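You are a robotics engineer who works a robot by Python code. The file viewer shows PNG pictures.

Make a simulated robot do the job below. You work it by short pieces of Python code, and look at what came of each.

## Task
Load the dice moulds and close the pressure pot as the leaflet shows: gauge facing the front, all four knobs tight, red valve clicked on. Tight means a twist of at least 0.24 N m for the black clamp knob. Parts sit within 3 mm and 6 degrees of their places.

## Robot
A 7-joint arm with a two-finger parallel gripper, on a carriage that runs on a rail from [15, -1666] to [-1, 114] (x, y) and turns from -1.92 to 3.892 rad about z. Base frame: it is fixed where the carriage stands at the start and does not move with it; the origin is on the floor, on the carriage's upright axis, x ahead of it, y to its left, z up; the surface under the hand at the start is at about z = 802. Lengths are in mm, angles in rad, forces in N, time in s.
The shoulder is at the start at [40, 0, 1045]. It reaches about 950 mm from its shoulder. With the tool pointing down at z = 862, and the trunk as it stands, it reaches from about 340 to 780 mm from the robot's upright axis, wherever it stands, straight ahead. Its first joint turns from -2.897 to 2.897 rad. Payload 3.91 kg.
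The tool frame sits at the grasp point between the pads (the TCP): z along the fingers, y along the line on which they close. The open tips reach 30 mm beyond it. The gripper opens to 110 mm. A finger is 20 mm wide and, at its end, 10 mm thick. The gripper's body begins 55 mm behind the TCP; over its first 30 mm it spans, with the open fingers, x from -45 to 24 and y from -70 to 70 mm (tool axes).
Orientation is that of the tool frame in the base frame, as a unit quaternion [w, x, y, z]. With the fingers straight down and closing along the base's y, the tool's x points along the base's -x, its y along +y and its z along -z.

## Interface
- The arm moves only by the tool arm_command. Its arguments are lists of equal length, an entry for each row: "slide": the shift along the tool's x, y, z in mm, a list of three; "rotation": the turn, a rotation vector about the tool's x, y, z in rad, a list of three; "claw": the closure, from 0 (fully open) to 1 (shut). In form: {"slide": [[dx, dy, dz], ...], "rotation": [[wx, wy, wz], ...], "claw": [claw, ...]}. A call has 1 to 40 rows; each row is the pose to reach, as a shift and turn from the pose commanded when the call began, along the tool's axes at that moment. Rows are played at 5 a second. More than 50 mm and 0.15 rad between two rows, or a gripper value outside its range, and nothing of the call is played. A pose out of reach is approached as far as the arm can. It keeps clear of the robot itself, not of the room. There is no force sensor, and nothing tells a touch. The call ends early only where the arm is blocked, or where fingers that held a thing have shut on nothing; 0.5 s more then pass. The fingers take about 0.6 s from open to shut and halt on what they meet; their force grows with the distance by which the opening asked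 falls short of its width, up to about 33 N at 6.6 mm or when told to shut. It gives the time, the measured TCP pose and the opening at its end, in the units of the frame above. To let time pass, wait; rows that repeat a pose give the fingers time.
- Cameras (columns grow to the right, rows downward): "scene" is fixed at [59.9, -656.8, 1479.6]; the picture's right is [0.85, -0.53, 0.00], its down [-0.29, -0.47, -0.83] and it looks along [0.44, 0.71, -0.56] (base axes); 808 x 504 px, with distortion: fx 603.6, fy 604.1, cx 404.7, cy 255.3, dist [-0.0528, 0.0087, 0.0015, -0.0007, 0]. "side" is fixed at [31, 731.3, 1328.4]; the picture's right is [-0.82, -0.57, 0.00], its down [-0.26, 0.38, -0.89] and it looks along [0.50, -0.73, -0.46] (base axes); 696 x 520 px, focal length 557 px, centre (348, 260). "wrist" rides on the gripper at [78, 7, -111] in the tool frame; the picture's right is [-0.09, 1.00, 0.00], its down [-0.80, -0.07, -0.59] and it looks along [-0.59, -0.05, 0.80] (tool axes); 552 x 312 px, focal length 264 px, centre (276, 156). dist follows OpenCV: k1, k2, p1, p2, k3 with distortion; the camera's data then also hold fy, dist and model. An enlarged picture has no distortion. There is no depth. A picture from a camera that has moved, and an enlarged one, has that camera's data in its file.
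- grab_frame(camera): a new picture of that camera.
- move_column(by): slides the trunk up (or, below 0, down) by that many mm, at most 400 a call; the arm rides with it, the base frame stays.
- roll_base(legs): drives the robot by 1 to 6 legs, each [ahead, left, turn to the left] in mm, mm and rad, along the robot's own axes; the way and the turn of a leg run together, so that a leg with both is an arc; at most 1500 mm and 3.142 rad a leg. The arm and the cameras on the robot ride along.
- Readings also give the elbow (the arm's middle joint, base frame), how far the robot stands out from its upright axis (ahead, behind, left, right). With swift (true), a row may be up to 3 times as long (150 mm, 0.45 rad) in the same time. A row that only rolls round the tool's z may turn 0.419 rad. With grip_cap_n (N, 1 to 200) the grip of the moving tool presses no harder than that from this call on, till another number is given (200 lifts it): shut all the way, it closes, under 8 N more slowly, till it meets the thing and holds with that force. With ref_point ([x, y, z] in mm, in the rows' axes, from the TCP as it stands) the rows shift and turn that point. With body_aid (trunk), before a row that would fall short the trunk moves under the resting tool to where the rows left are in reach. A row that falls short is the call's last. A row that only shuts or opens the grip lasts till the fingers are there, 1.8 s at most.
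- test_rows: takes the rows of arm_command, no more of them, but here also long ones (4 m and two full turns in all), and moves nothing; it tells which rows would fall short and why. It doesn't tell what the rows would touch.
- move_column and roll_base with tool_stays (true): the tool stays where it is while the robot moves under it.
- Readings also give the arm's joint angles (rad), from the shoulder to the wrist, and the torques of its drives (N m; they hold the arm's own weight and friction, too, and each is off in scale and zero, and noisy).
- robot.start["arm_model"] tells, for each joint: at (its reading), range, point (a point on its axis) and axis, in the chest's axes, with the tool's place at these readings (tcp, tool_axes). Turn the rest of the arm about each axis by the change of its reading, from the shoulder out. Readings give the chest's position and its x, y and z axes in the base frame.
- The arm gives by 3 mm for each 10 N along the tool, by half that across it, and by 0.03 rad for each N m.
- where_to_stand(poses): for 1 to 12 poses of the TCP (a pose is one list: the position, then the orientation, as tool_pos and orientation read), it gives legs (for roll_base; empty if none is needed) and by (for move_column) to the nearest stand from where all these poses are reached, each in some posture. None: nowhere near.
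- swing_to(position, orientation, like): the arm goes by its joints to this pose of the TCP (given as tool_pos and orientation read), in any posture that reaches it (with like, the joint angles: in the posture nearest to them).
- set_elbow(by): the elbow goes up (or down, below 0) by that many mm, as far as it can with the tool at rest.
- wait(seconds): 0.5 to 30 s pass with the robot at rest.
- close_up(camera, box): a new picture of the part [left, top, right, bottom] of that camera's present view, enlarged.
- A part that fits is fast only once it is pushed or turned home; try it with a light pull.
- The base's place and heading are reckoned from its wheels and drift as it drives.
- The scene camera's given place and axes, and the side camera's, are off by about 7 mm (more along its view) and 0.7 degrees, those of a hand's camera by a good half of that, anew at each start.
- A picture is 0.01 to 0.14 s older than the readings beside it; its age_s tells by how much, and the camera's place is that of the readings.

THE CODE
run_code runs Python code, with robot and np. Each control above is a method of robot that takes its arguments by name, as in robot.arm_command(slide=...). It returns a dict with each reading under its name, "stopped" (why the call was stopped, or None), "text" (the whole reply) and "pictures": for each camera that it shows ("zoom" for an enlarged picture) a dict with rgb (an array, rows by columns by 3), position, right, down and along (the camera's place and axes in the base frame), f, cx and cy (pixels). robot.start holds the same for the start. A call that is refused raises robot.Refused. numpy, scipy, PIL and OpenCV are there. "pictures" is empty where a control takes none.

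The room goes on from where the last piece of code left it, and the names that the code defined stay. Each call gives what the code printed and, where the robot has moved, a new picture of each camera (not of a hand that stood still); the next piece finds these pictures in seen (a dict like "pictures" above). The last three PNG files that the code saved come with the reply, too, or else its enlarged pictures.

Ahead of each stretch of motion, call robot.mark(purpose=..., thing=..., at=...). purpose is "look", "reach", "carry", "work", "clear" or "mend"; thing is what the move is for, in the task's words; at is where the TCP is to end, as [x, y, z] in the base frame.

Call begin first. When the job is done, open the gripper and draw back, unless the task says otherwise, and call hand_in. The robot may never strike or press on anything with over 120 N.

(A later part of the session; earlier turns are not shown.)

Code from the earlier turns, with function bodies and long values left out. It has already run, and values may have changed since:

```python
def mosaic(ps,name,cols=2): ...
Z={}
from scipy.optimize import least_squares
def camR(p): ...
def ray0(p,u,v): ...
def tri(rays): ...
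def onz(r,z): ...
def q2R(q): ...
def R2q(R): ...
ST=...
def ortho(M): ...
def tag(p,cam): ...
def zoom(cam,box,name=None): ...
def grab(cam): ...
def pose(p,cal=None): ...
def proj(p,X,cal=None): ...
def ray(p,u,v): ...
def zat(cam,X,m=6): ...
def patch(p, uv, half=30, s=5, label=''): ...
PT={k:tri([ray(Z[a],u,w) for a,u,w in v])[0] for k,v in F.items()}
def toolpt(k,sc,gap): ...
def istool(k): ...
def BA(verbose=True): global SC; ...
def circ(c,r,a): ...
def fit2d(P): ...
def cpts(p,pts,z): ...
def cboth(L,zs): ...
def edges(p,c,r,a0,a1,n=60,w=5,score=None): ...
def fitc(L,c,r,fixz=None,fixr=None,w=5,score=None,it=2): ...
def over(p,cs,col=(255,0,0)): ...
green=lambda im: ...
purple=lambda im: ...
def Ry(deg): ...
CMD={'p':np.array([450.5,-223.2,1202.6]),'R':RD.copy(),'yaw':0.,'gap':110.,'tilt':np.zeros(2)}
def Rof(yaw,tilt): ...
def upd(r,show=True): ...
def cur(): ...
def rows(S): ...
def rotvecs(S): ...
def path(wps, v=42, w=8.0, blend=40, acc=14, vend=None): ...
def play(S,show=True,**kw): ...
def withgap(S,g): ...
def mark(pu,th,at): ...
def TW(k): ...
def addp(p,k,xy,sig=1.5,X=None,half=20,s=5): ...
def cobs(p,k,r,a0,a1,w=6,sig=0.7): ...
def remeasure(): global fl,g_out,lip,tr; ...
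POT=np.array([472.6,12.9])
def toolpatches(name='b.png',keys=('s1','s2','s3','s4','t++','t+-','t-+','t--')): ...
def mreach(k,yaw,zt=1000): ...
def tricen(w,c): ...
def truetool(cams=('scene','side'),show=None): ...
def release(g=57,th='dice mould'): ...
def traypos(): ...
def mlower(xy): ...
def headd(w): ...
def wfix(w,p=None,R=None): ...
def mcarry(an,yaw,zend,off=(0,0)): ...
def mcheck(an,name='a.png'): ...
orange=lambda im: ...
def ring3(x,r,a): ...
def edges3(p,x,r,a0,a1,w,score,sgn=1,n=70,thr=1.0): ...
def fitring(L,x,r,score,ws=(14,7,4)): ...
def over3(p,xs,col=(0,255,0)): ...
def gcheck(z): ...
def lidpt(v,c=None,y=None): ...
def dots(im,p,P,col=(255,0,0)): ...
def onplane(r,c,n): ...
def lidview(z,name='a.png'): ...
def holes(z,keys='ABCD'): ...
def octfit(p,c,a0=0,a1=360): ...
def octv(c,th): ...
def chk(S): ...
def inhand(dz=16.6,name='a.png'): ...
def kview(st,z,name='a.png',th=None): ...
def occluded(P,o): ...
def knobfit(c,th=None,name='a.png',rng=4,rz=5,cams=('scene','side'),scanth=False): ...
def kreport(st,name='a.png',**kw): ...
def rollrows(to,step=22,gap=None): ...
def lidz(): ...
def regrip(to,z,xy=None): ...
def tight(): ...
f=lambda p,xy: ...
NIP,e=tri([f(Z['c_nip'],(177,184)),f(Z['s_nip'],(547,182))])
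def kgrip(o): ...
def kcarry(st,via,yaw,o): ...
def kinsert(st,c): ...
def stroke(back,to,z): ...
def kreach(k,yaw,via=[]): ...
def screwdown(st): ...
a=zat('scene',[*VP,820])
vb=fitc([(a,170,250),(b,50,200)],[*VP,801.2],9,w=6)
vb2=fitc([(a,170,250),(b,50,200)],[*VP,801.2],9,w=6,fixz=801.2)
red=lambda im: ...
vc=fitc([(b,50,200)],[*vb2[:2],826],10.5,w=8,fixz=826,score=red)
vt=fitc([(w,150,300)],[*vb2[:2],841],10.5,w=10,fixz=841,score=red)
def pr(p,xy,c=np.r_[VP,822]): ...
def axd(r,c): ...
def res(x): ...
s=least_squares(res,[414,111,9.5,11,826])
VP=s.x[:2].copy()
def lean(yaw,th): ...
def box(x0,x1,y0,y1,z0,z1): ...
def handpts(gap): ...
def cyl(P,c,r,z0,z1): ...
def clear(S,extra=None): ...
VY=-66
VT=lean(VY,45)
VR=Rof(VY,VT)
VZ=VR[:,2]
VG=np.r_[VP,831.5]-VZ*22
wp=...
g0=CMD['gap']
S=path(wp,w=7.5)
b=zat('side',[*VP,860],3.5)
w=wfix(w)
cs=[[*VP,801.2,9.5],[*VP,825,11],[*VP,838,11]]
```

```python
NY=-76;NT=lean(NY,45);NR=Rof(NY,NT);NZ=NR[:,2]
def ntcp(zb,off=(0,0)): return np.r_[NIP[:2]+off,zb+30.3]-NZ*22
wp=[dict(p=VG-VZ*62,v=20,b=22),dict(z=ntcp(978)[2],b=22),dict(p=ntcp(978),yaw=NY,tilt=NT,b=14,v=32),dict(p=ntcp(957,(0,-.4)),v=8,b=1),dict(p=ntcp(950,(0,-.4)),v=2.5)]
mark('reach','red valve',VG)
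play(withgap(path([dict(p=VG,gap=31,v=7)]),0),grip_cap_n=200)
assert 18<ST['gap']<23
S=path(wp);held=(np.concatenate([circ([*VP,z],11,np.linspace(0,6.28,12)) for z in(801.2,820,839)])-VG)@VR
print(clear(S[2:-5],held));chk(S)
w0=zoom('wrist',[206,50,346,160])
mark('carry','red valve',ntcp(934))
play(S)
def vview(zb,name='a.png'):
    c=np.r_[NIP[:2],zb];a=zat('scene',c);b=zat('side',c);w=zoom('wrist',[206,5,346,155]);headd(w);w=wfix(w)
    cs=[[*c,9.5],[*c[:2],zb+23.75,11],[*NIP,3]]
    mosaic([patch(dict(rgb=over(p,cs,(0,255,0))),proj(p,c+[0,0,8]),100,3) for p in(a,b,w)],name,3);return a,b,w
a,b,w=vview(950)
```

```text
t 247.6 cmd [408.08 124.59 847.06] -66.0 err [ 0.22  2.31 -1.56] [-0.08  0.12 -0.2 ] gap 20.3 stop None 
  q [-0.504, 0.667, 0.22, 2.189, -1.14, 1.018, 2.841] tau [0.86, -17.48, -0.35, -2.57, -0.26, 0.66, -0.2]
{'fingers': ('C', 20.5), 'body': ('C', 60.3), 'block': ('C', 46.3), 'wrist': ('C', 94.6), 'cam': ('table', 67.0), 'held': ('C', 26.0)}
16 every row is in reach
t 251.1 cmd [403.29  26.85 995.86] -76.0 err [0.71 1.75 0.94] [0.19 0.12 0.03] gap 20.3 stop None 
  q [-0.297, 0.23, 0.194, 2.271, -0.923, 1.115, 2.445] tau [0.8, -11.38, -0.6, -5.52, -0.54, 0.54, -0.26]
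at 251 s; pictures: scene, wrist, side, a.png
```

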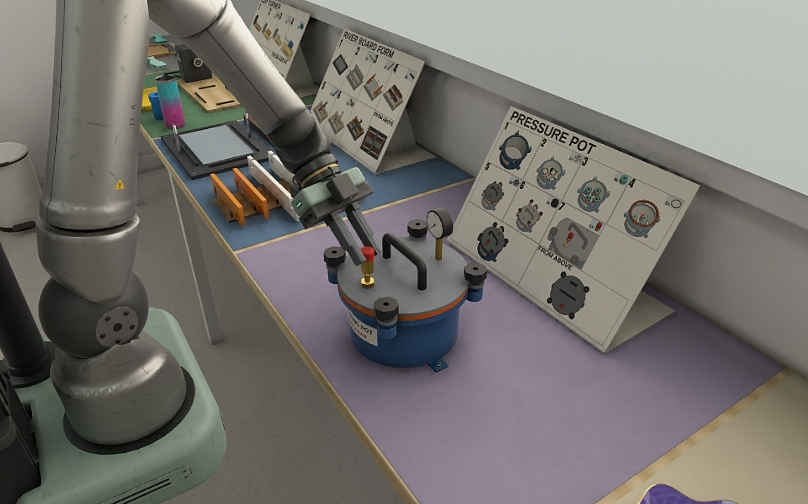

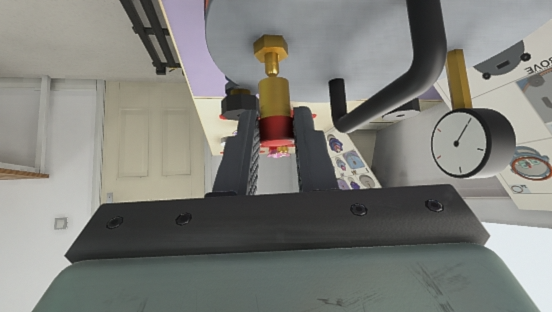

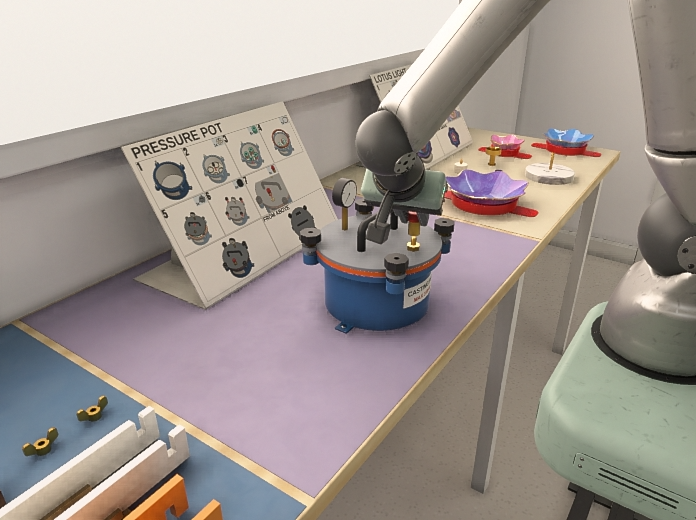

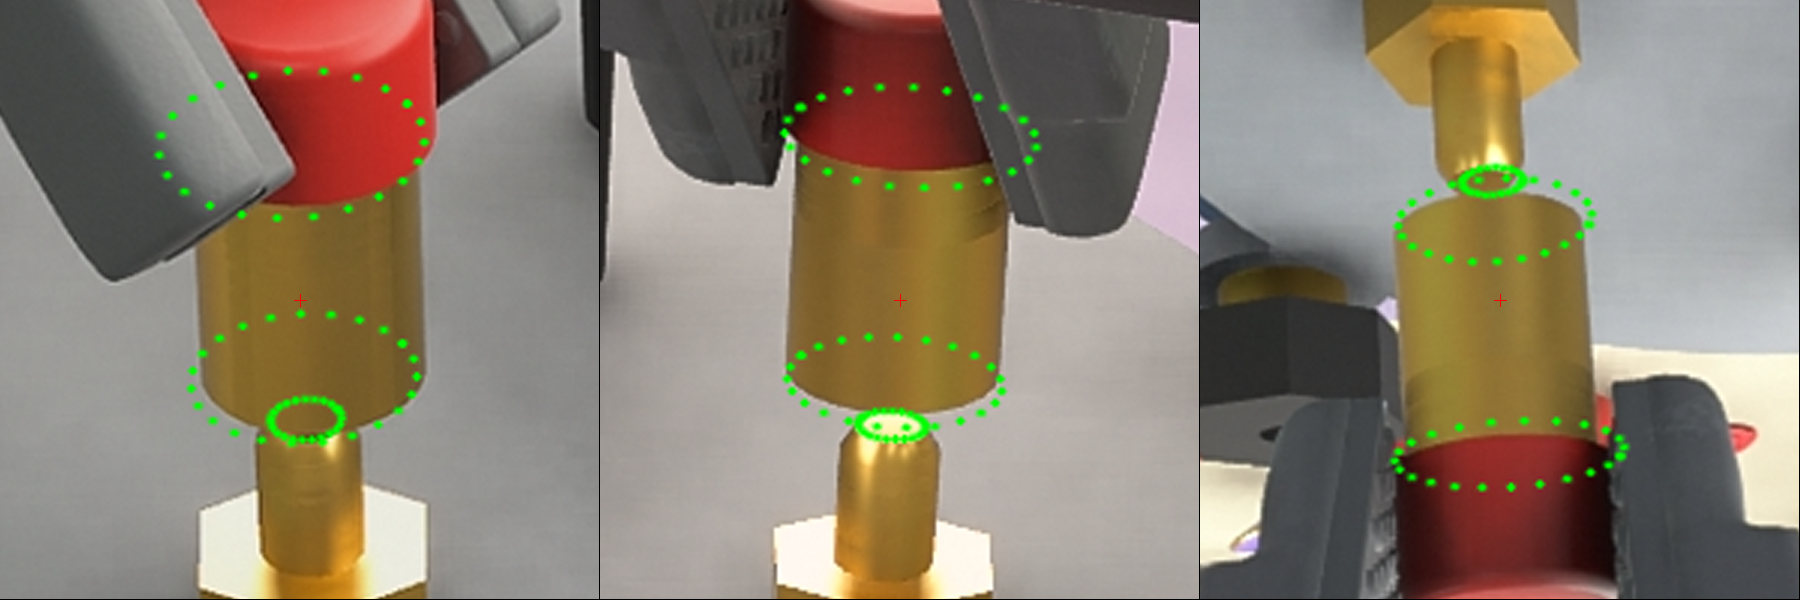

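```python
def vfit(zb):
    c=np.r_[NIP[:2],zb];a=zat('scene',c);b=zat('side',c)
    x=fitc([(a,215,290),(b,70,150)],c+[0,0,23.75],11,fixr=11,w=14,it=3,score=red);print('  cap - nip',x[:2]-NIP[:2],'bottom z',round(x[2]-23.75,2),x[4].round(2));return x[2]-23.75
zb=vfit(951.5)
print('hex top',[(z,np.linalg.norm(onz(pr(a,(312,577),np.r_[NIP[:2],958]),z)[:2]-NIP[:2]).round(1)) for z in(931,932,933,934)])
DZ=zb-950;OFF=np.array([-.35,0.0])
mark('carry','red valve',ntcp(941-DZ,OFF))
play(path([dict(p=ntcp(949,OFF),v=2,b=.3),dict(p=ntcp(941.5-DZ,OFF),v=2.5)]))
zb=vfit(942.5);a,b,w=vview(zb)
```

```text
cap - nip [ 1.11 -0.56] bottom z 951.2 0.01
hex top [(931, np.float64(2.3)), (932, np.float64(3.7)), (933, np.float64(5.0)), (934, np.float64(6.4))]
t 252.5 cmd [402.94  27.25 986.16] -76.0 err [0.36 1.25 1.04] [0.06 0.27 0.22] gap 20.3 stop None 
  q [-0.3, 0.251, 0.192, 2.276, -0.934, 1.103, 2.466] tau [1.51, -11.51, -0.98, -6.23, -0.74, 0.21, -0.23]
  cap - nip [ 0.64 -0.05] bottom z 942.36 0.02
at 252 s; pictures: scene, wrist, side, a.png
```

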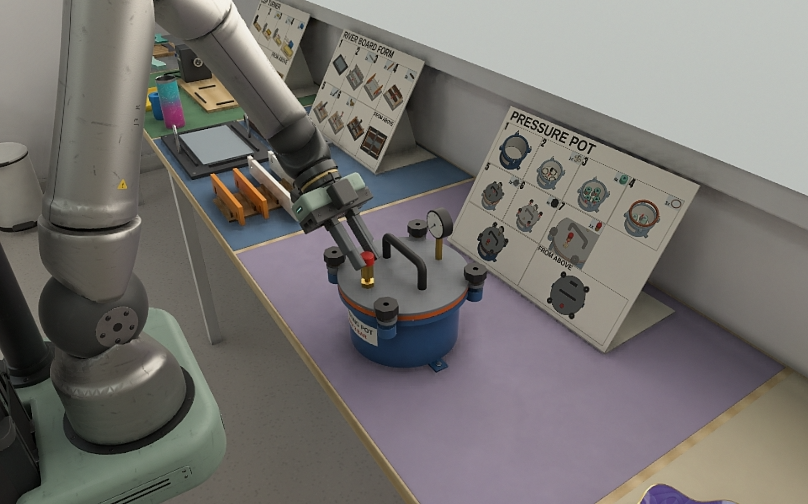

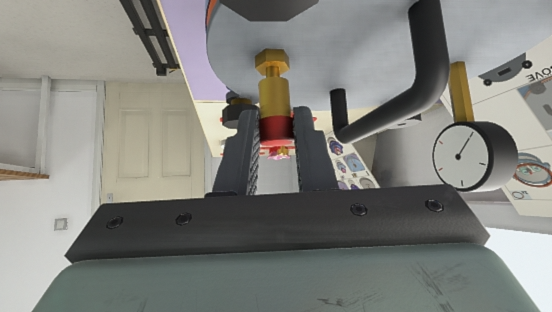

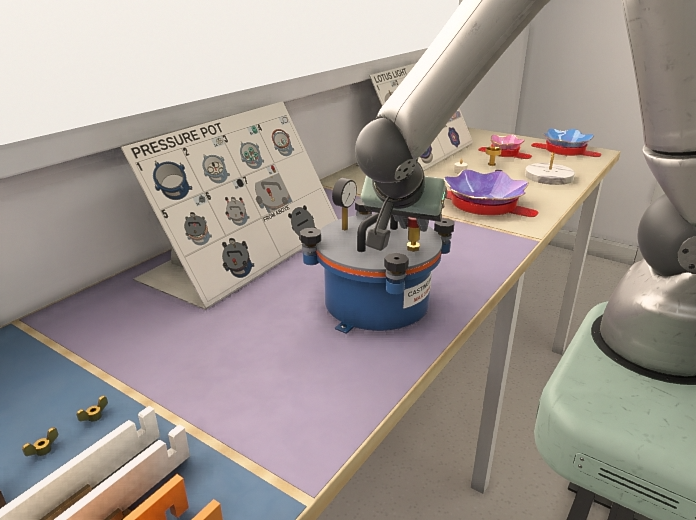

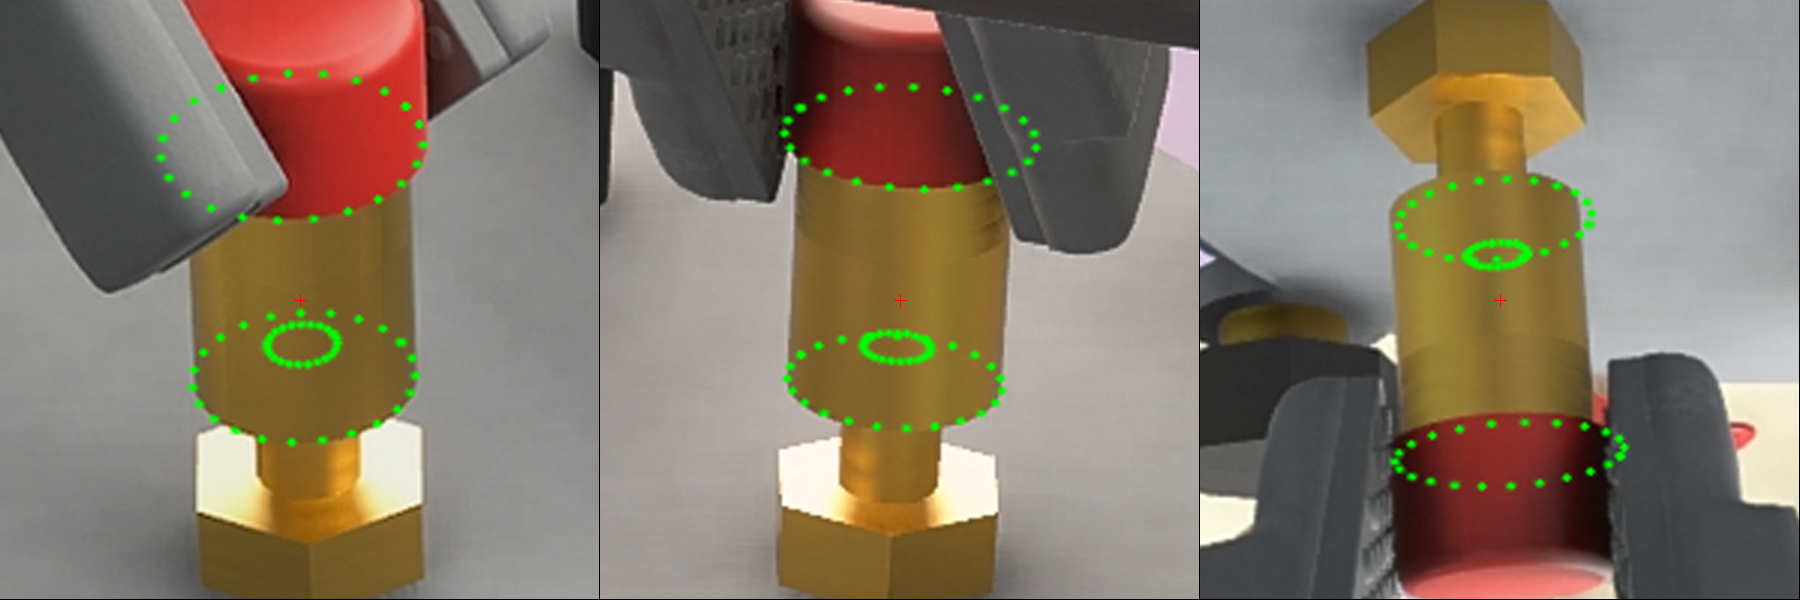

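```python
DZ=1.8
mark('work','red valve',ntcp(932.4-DZ,OFF))
play(path([dict(p=ntcp(932.4-DZ-4.5,OFF),v=3)]))
zb=vfit(933.5);a,b,w=vview(zb)
```

```text
t 253.6 cmd [402.94  27.25 971.96] -76.0 err [-0.74  2.15  5.24] [-0.33 -0.13  0.02] gap 20.3 stop None 
  q [-0.309, 0.278, 0.188, 2.283, -0.956, 1.094, 2.51] tau [0.74, -5.68, -0.71, -2.56, 0.51, -2.11, -0.15]
  cap - nip [0.3  0.22] bottom z 932.79 0.02
at 254 s; pictures: scene, wrist, side, a.png
```

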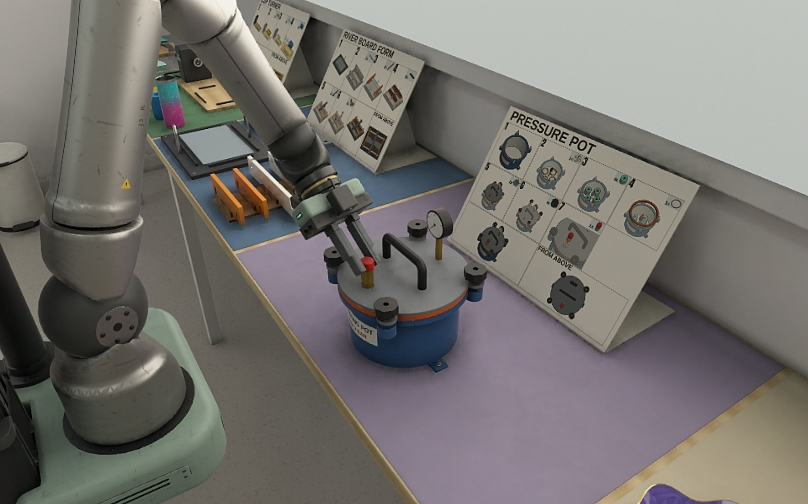

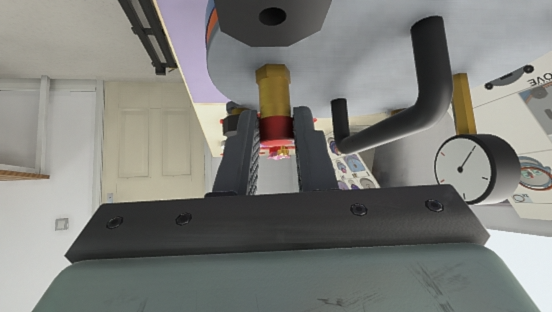

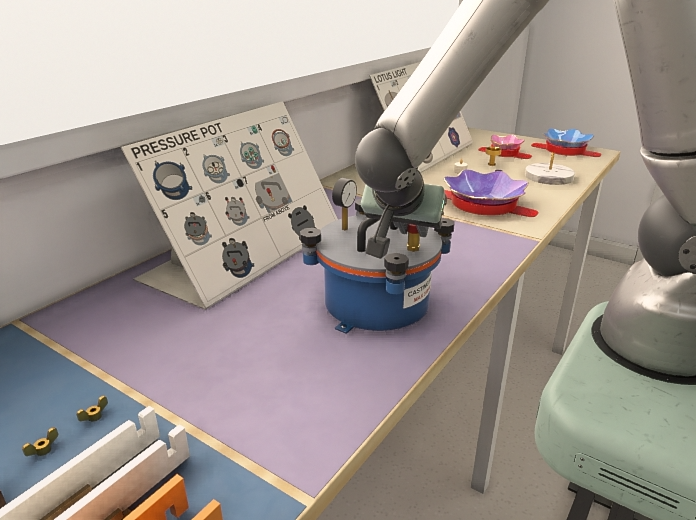

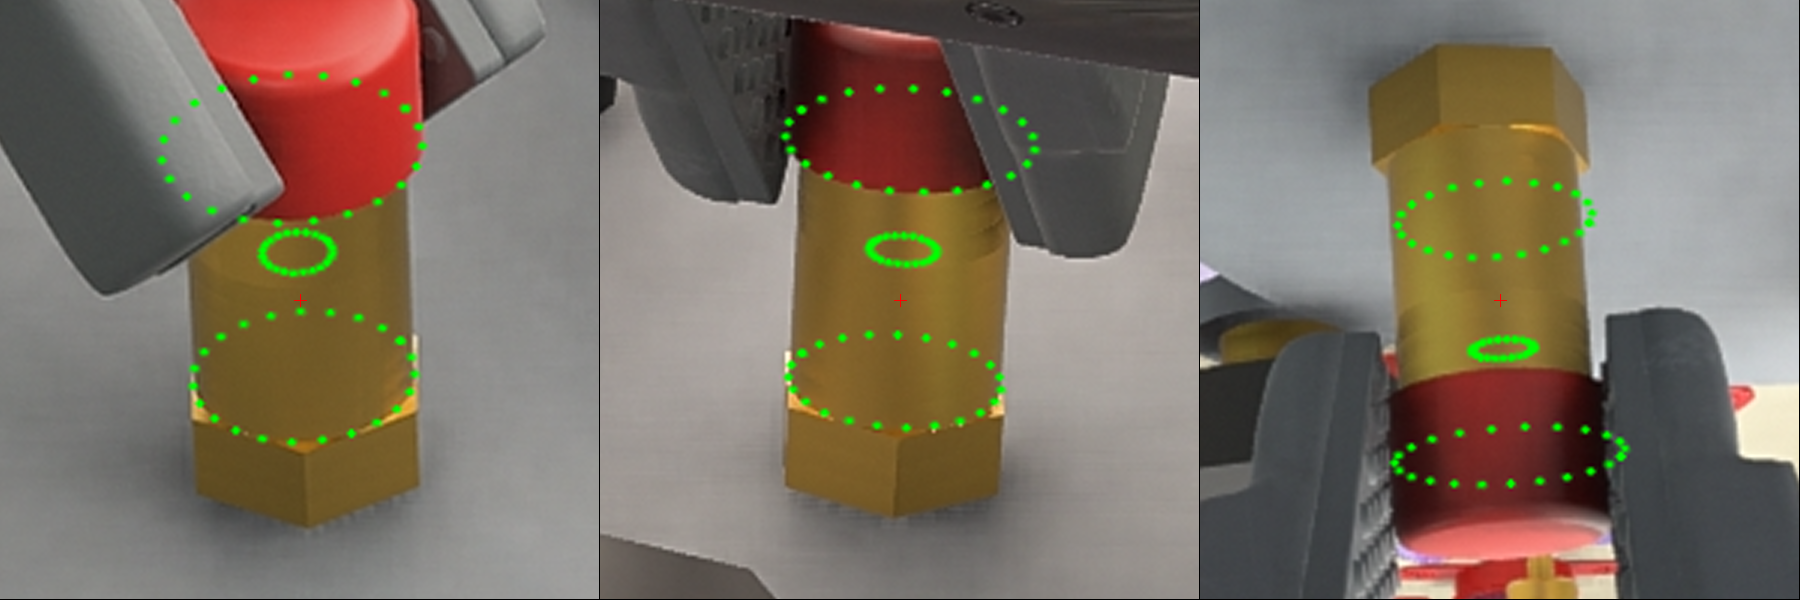

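```python
p=CMD['p']+[0,0,6.3]
mark('work','red valve',p)
play(path([dict(p=p,v=2.5)]))
zb=vfit(933.5);a,b,w=vview(zb)
```

```text
t 254.4 cmd [402.94  27.25 978.26] -76.0 err [-0.54  1.85 -0.96] [-0.06 -0.02 -0.02] gap 20.3 stop None 
  q [-0.305, 0.271, 0.188, 2.285, -0.949, 1.089, 2.498] tau [0.31, -13.02, -0.55, -5.66, -0.57, 0.63, -0.18]
  cap - nip [ 0.42 -0.02] bottom z 932.84 0.01
at 254 s; pictures: scene, wrist, side, a.png
```

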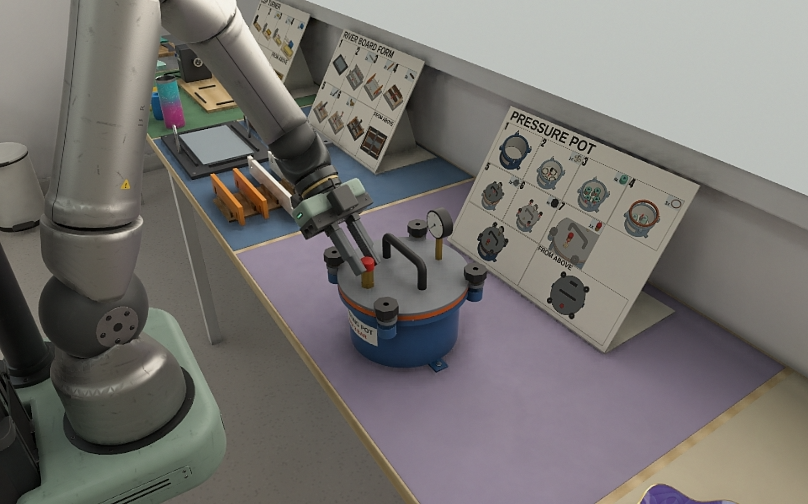

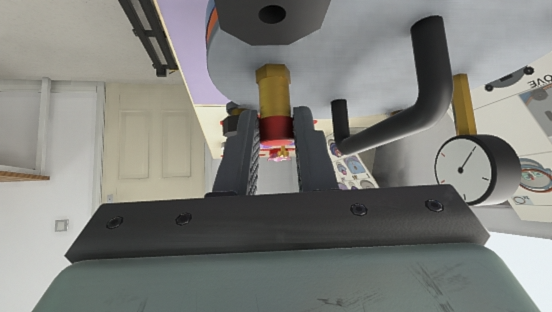

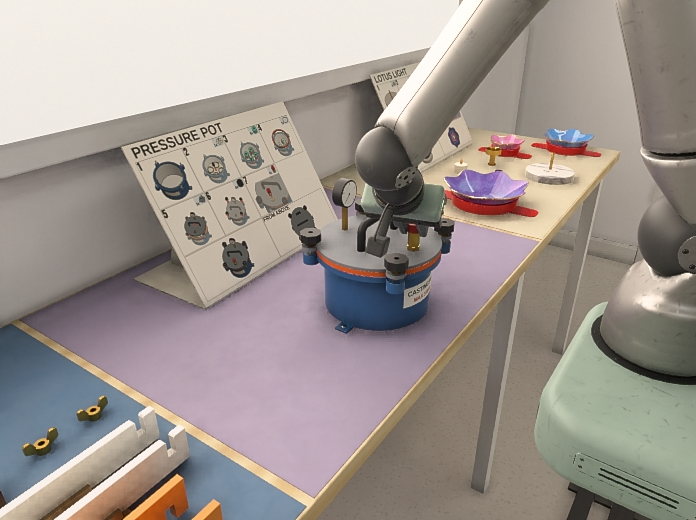

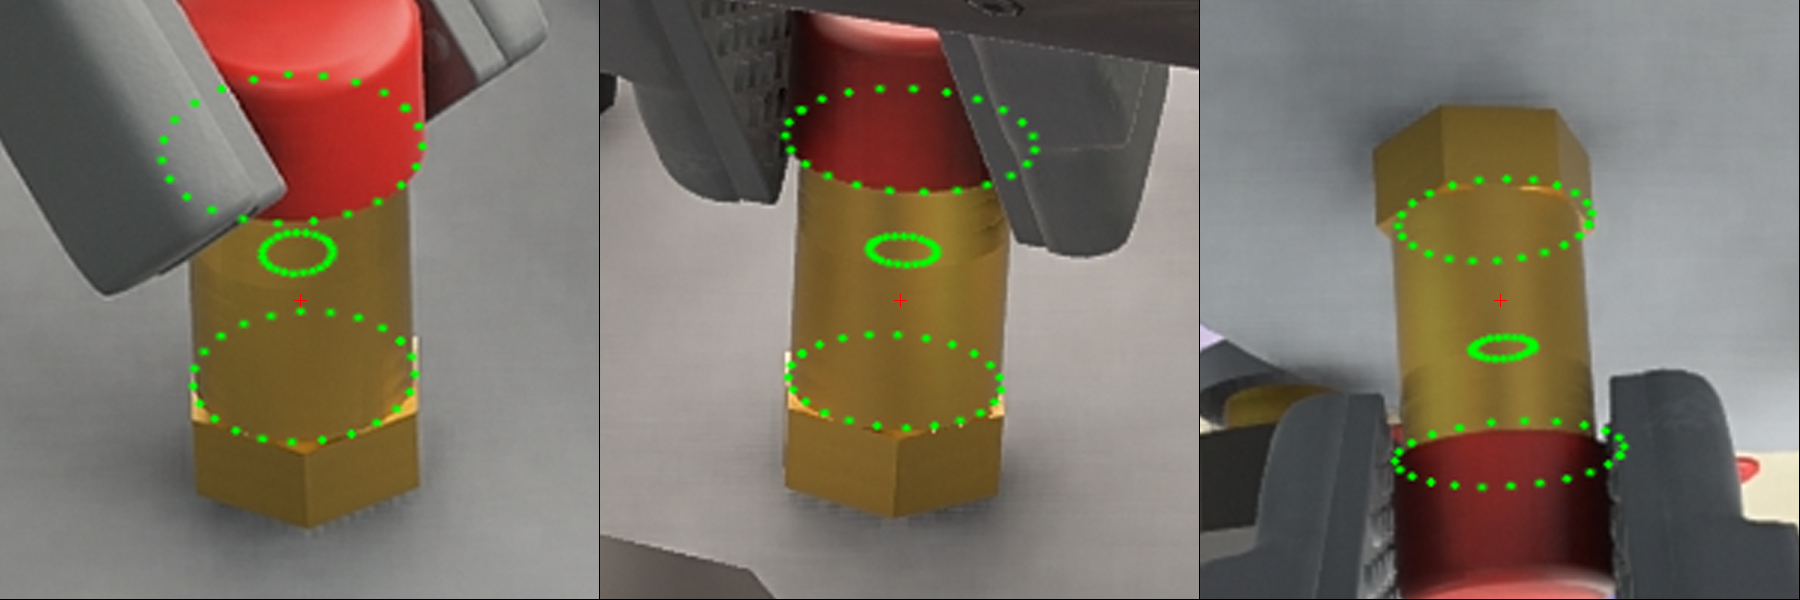

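```python
p=CMD['p']+[0,0,1.1]
mark('work','red valve',p)
play(path([dict(p=p,v=2)]))
zb=vfit(933.5);a,b,w=vview(zb)
```

```text
t 254.8 cmd [402.94  27.25 979.36] -76.0 err [-0.44  1.65 -1.86] [0.26 0.12 0.21] gap 20.3 stop None 
  q [-0.304, 0.269, 0.188, 2.285, -0.946, 1.086, 2.492] tau [1.52, -15.63, -2.17, -7.25, -1.69, 1.63, -0.14]
  cap - nip [ 0.43 -0.12] bottom z 932.87 0.01
at 255 s; pictures: scene, wrist, side, a.png
```

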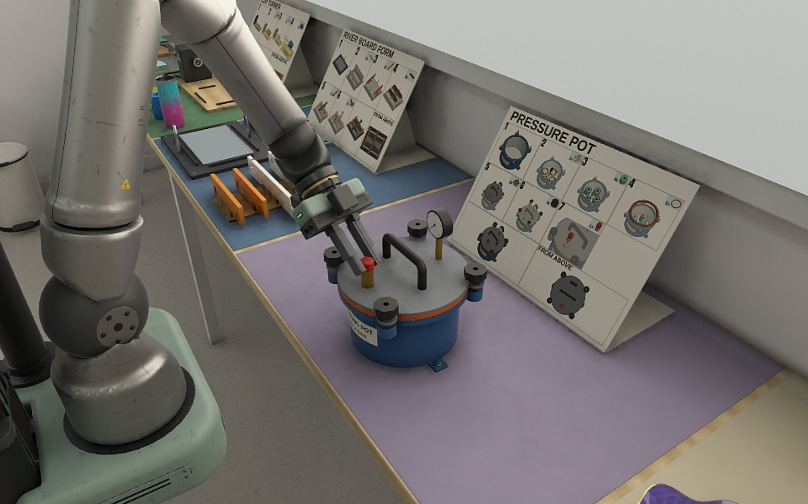

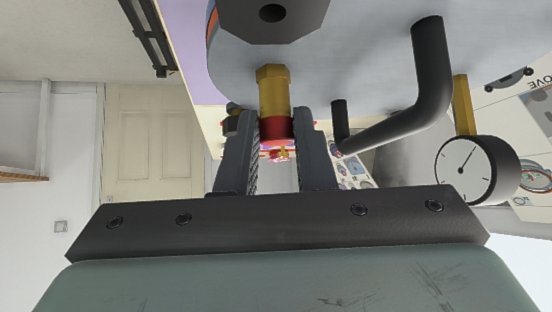

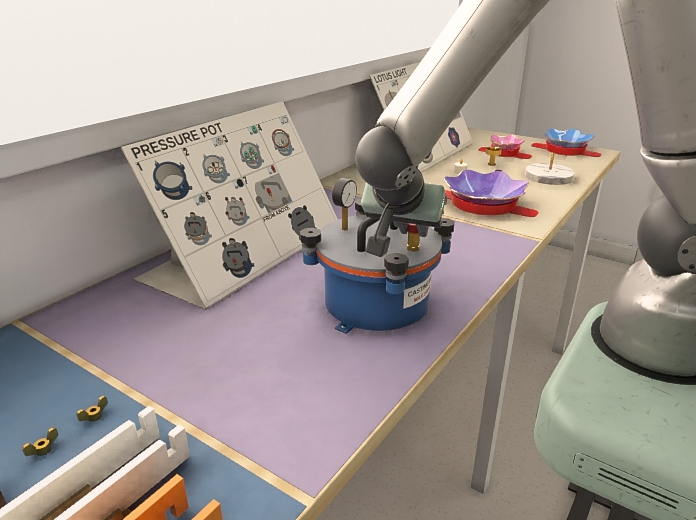

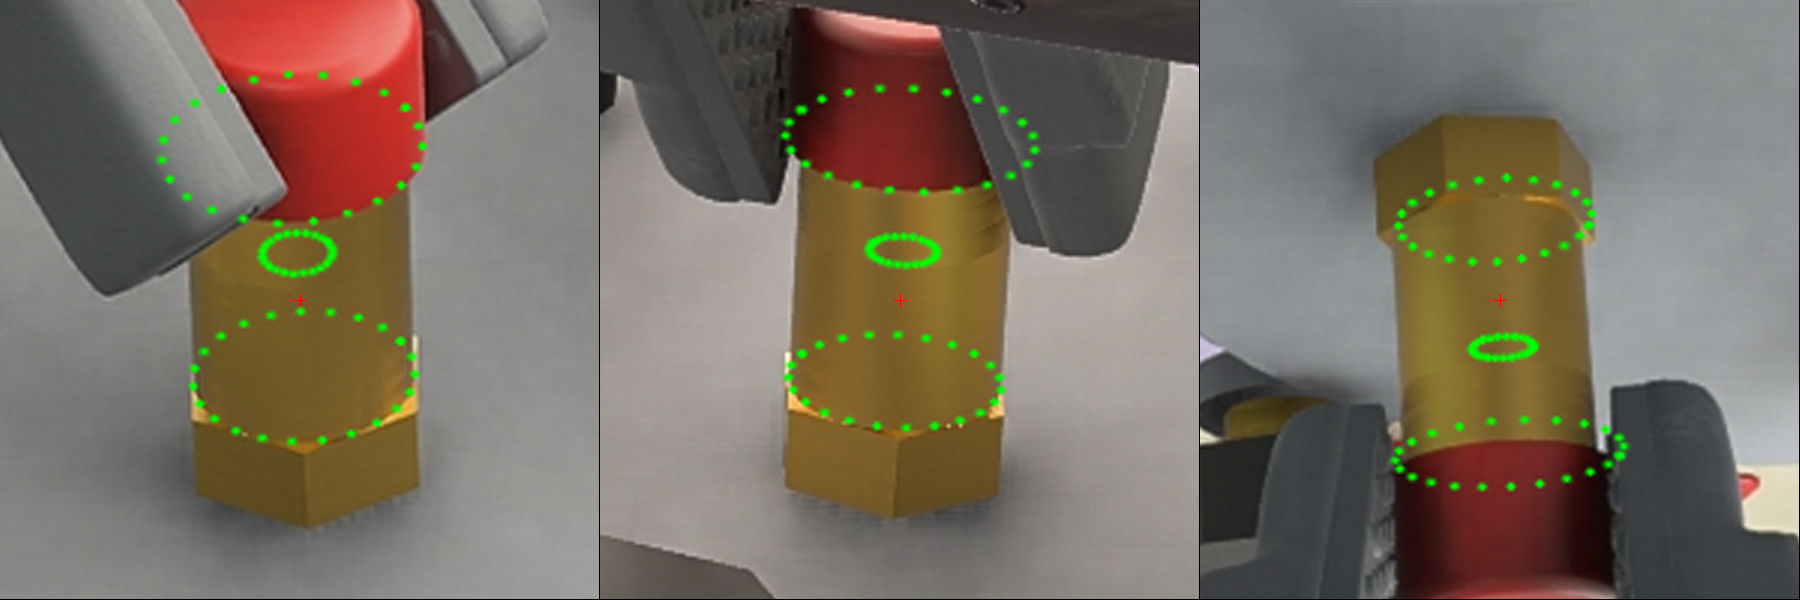

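```python
p=CMD['p']-[0,0,2];end=p-NZ*60+[15,25,100]
mark('clear','red valve',end)
play(withgap(path([dict(p=p,v=3)]),46))
S=path([dict(p=p-NZ*55,v=22,b=25),dict(p=end,tilt=NT*.5,gap=100)]);print(clear(S));chk(S);play(S)
zb=vfit(933)
for st,y in(('D',-64),('B',-135.3),('A',-158.6),('C',-127.5)):
    c,th=knobfit([*PT[st][:2],946.4],th=y,name=None,rng=2,rz=2);print(st,c-[*PT[st][:2],0],'turn since tightening',round(th-y,1))
mosaic([zat('scene',[*POT,915],3),zat('side',[*POT,915],2.9)],'a.png')
```

```text
t 255.5 cmd [402.94  27.25 977.36] -76.0 err [1.76 1.15 2.24] [ 0.11 -0.15  0.05] gap 46.3 stop None 
  q [-0.305, 0.272, 0.187, 2.281, -0.951, 1.086, 2.499] tau [0.12, -12.02, -0.39, -4.58, -0.56, 0.66, -0.15]
{'fingers': ('handle', 24.3), 'body': ('handle', 51.7), 'block': ('handle', 80.5), 'wrist': ('C', 86.5), 'cam': ('C', 54.9)}
8 every row is in reach
t 257.8 cmd [ 407.67   93.42 1119.78] -76.0 err [0.03 2.88 1.02] [ 0.15 -0.01  0.  ] gap 100.2 stop None 
  q [-0.248, 0.021, 0.213, 1.976, -0.405, 1.257, 1.936] tau [0.62, -9.93, -0.77, -7.38, -0.33, 0.03, -0.24]
  cap - nip [ 0.59 -0.15] bottom z 932.9 0.0
D [ -0.4  -0.3 946.4] turn since tightening -0.5
B [ -0.1  -0.1 946.3] turn since tightening 0.0
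A [  0.    0.  946.3] turn since tightening 0.0
C [  0.    0.  946.4] turn since tightening -0.5
at 258 s; pictures: scene, wrist, side, a.png
```

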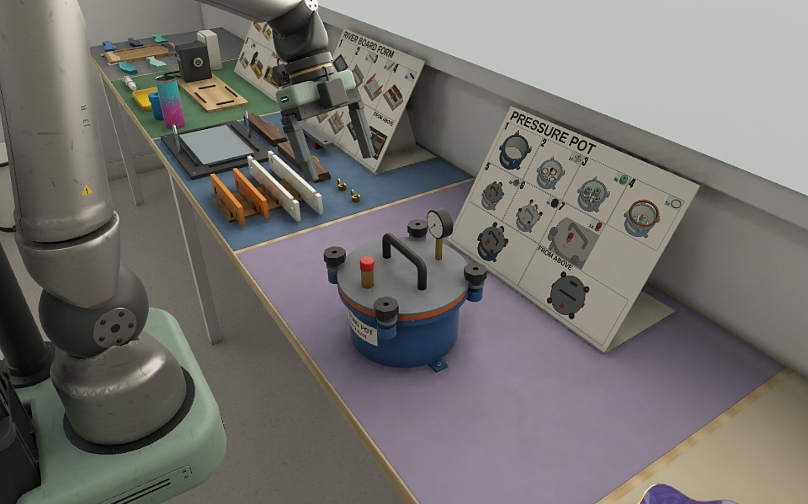

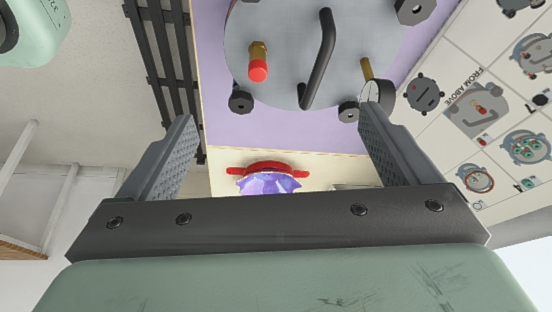

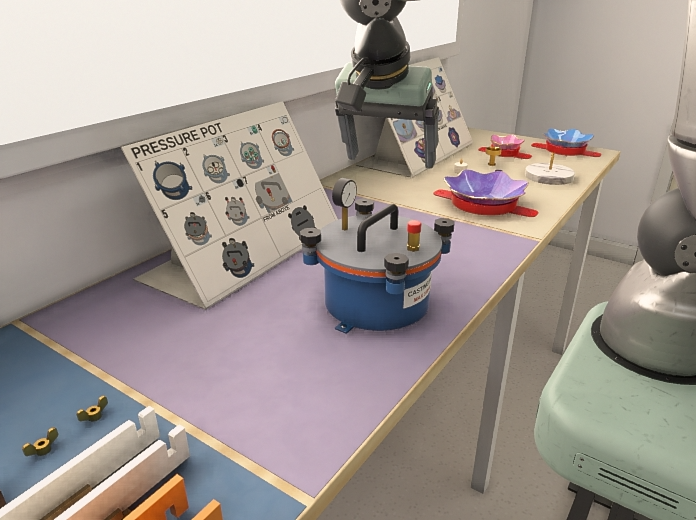

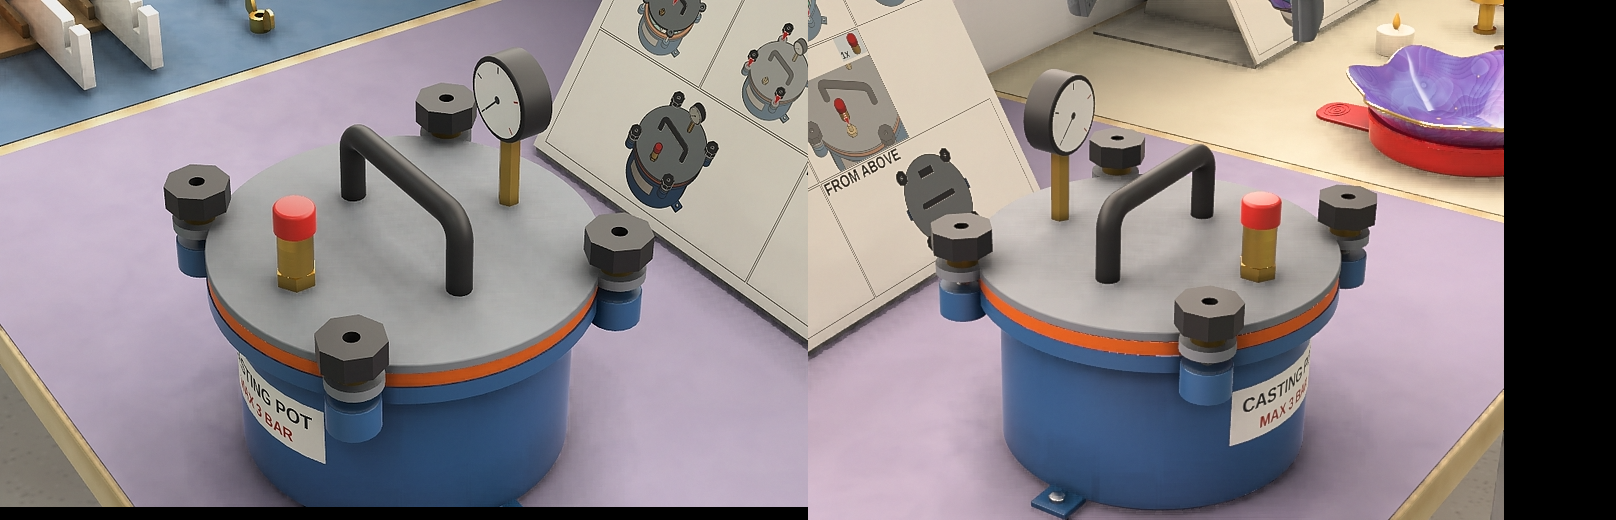

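Request:
hand_in()

```text
Handed in.
```

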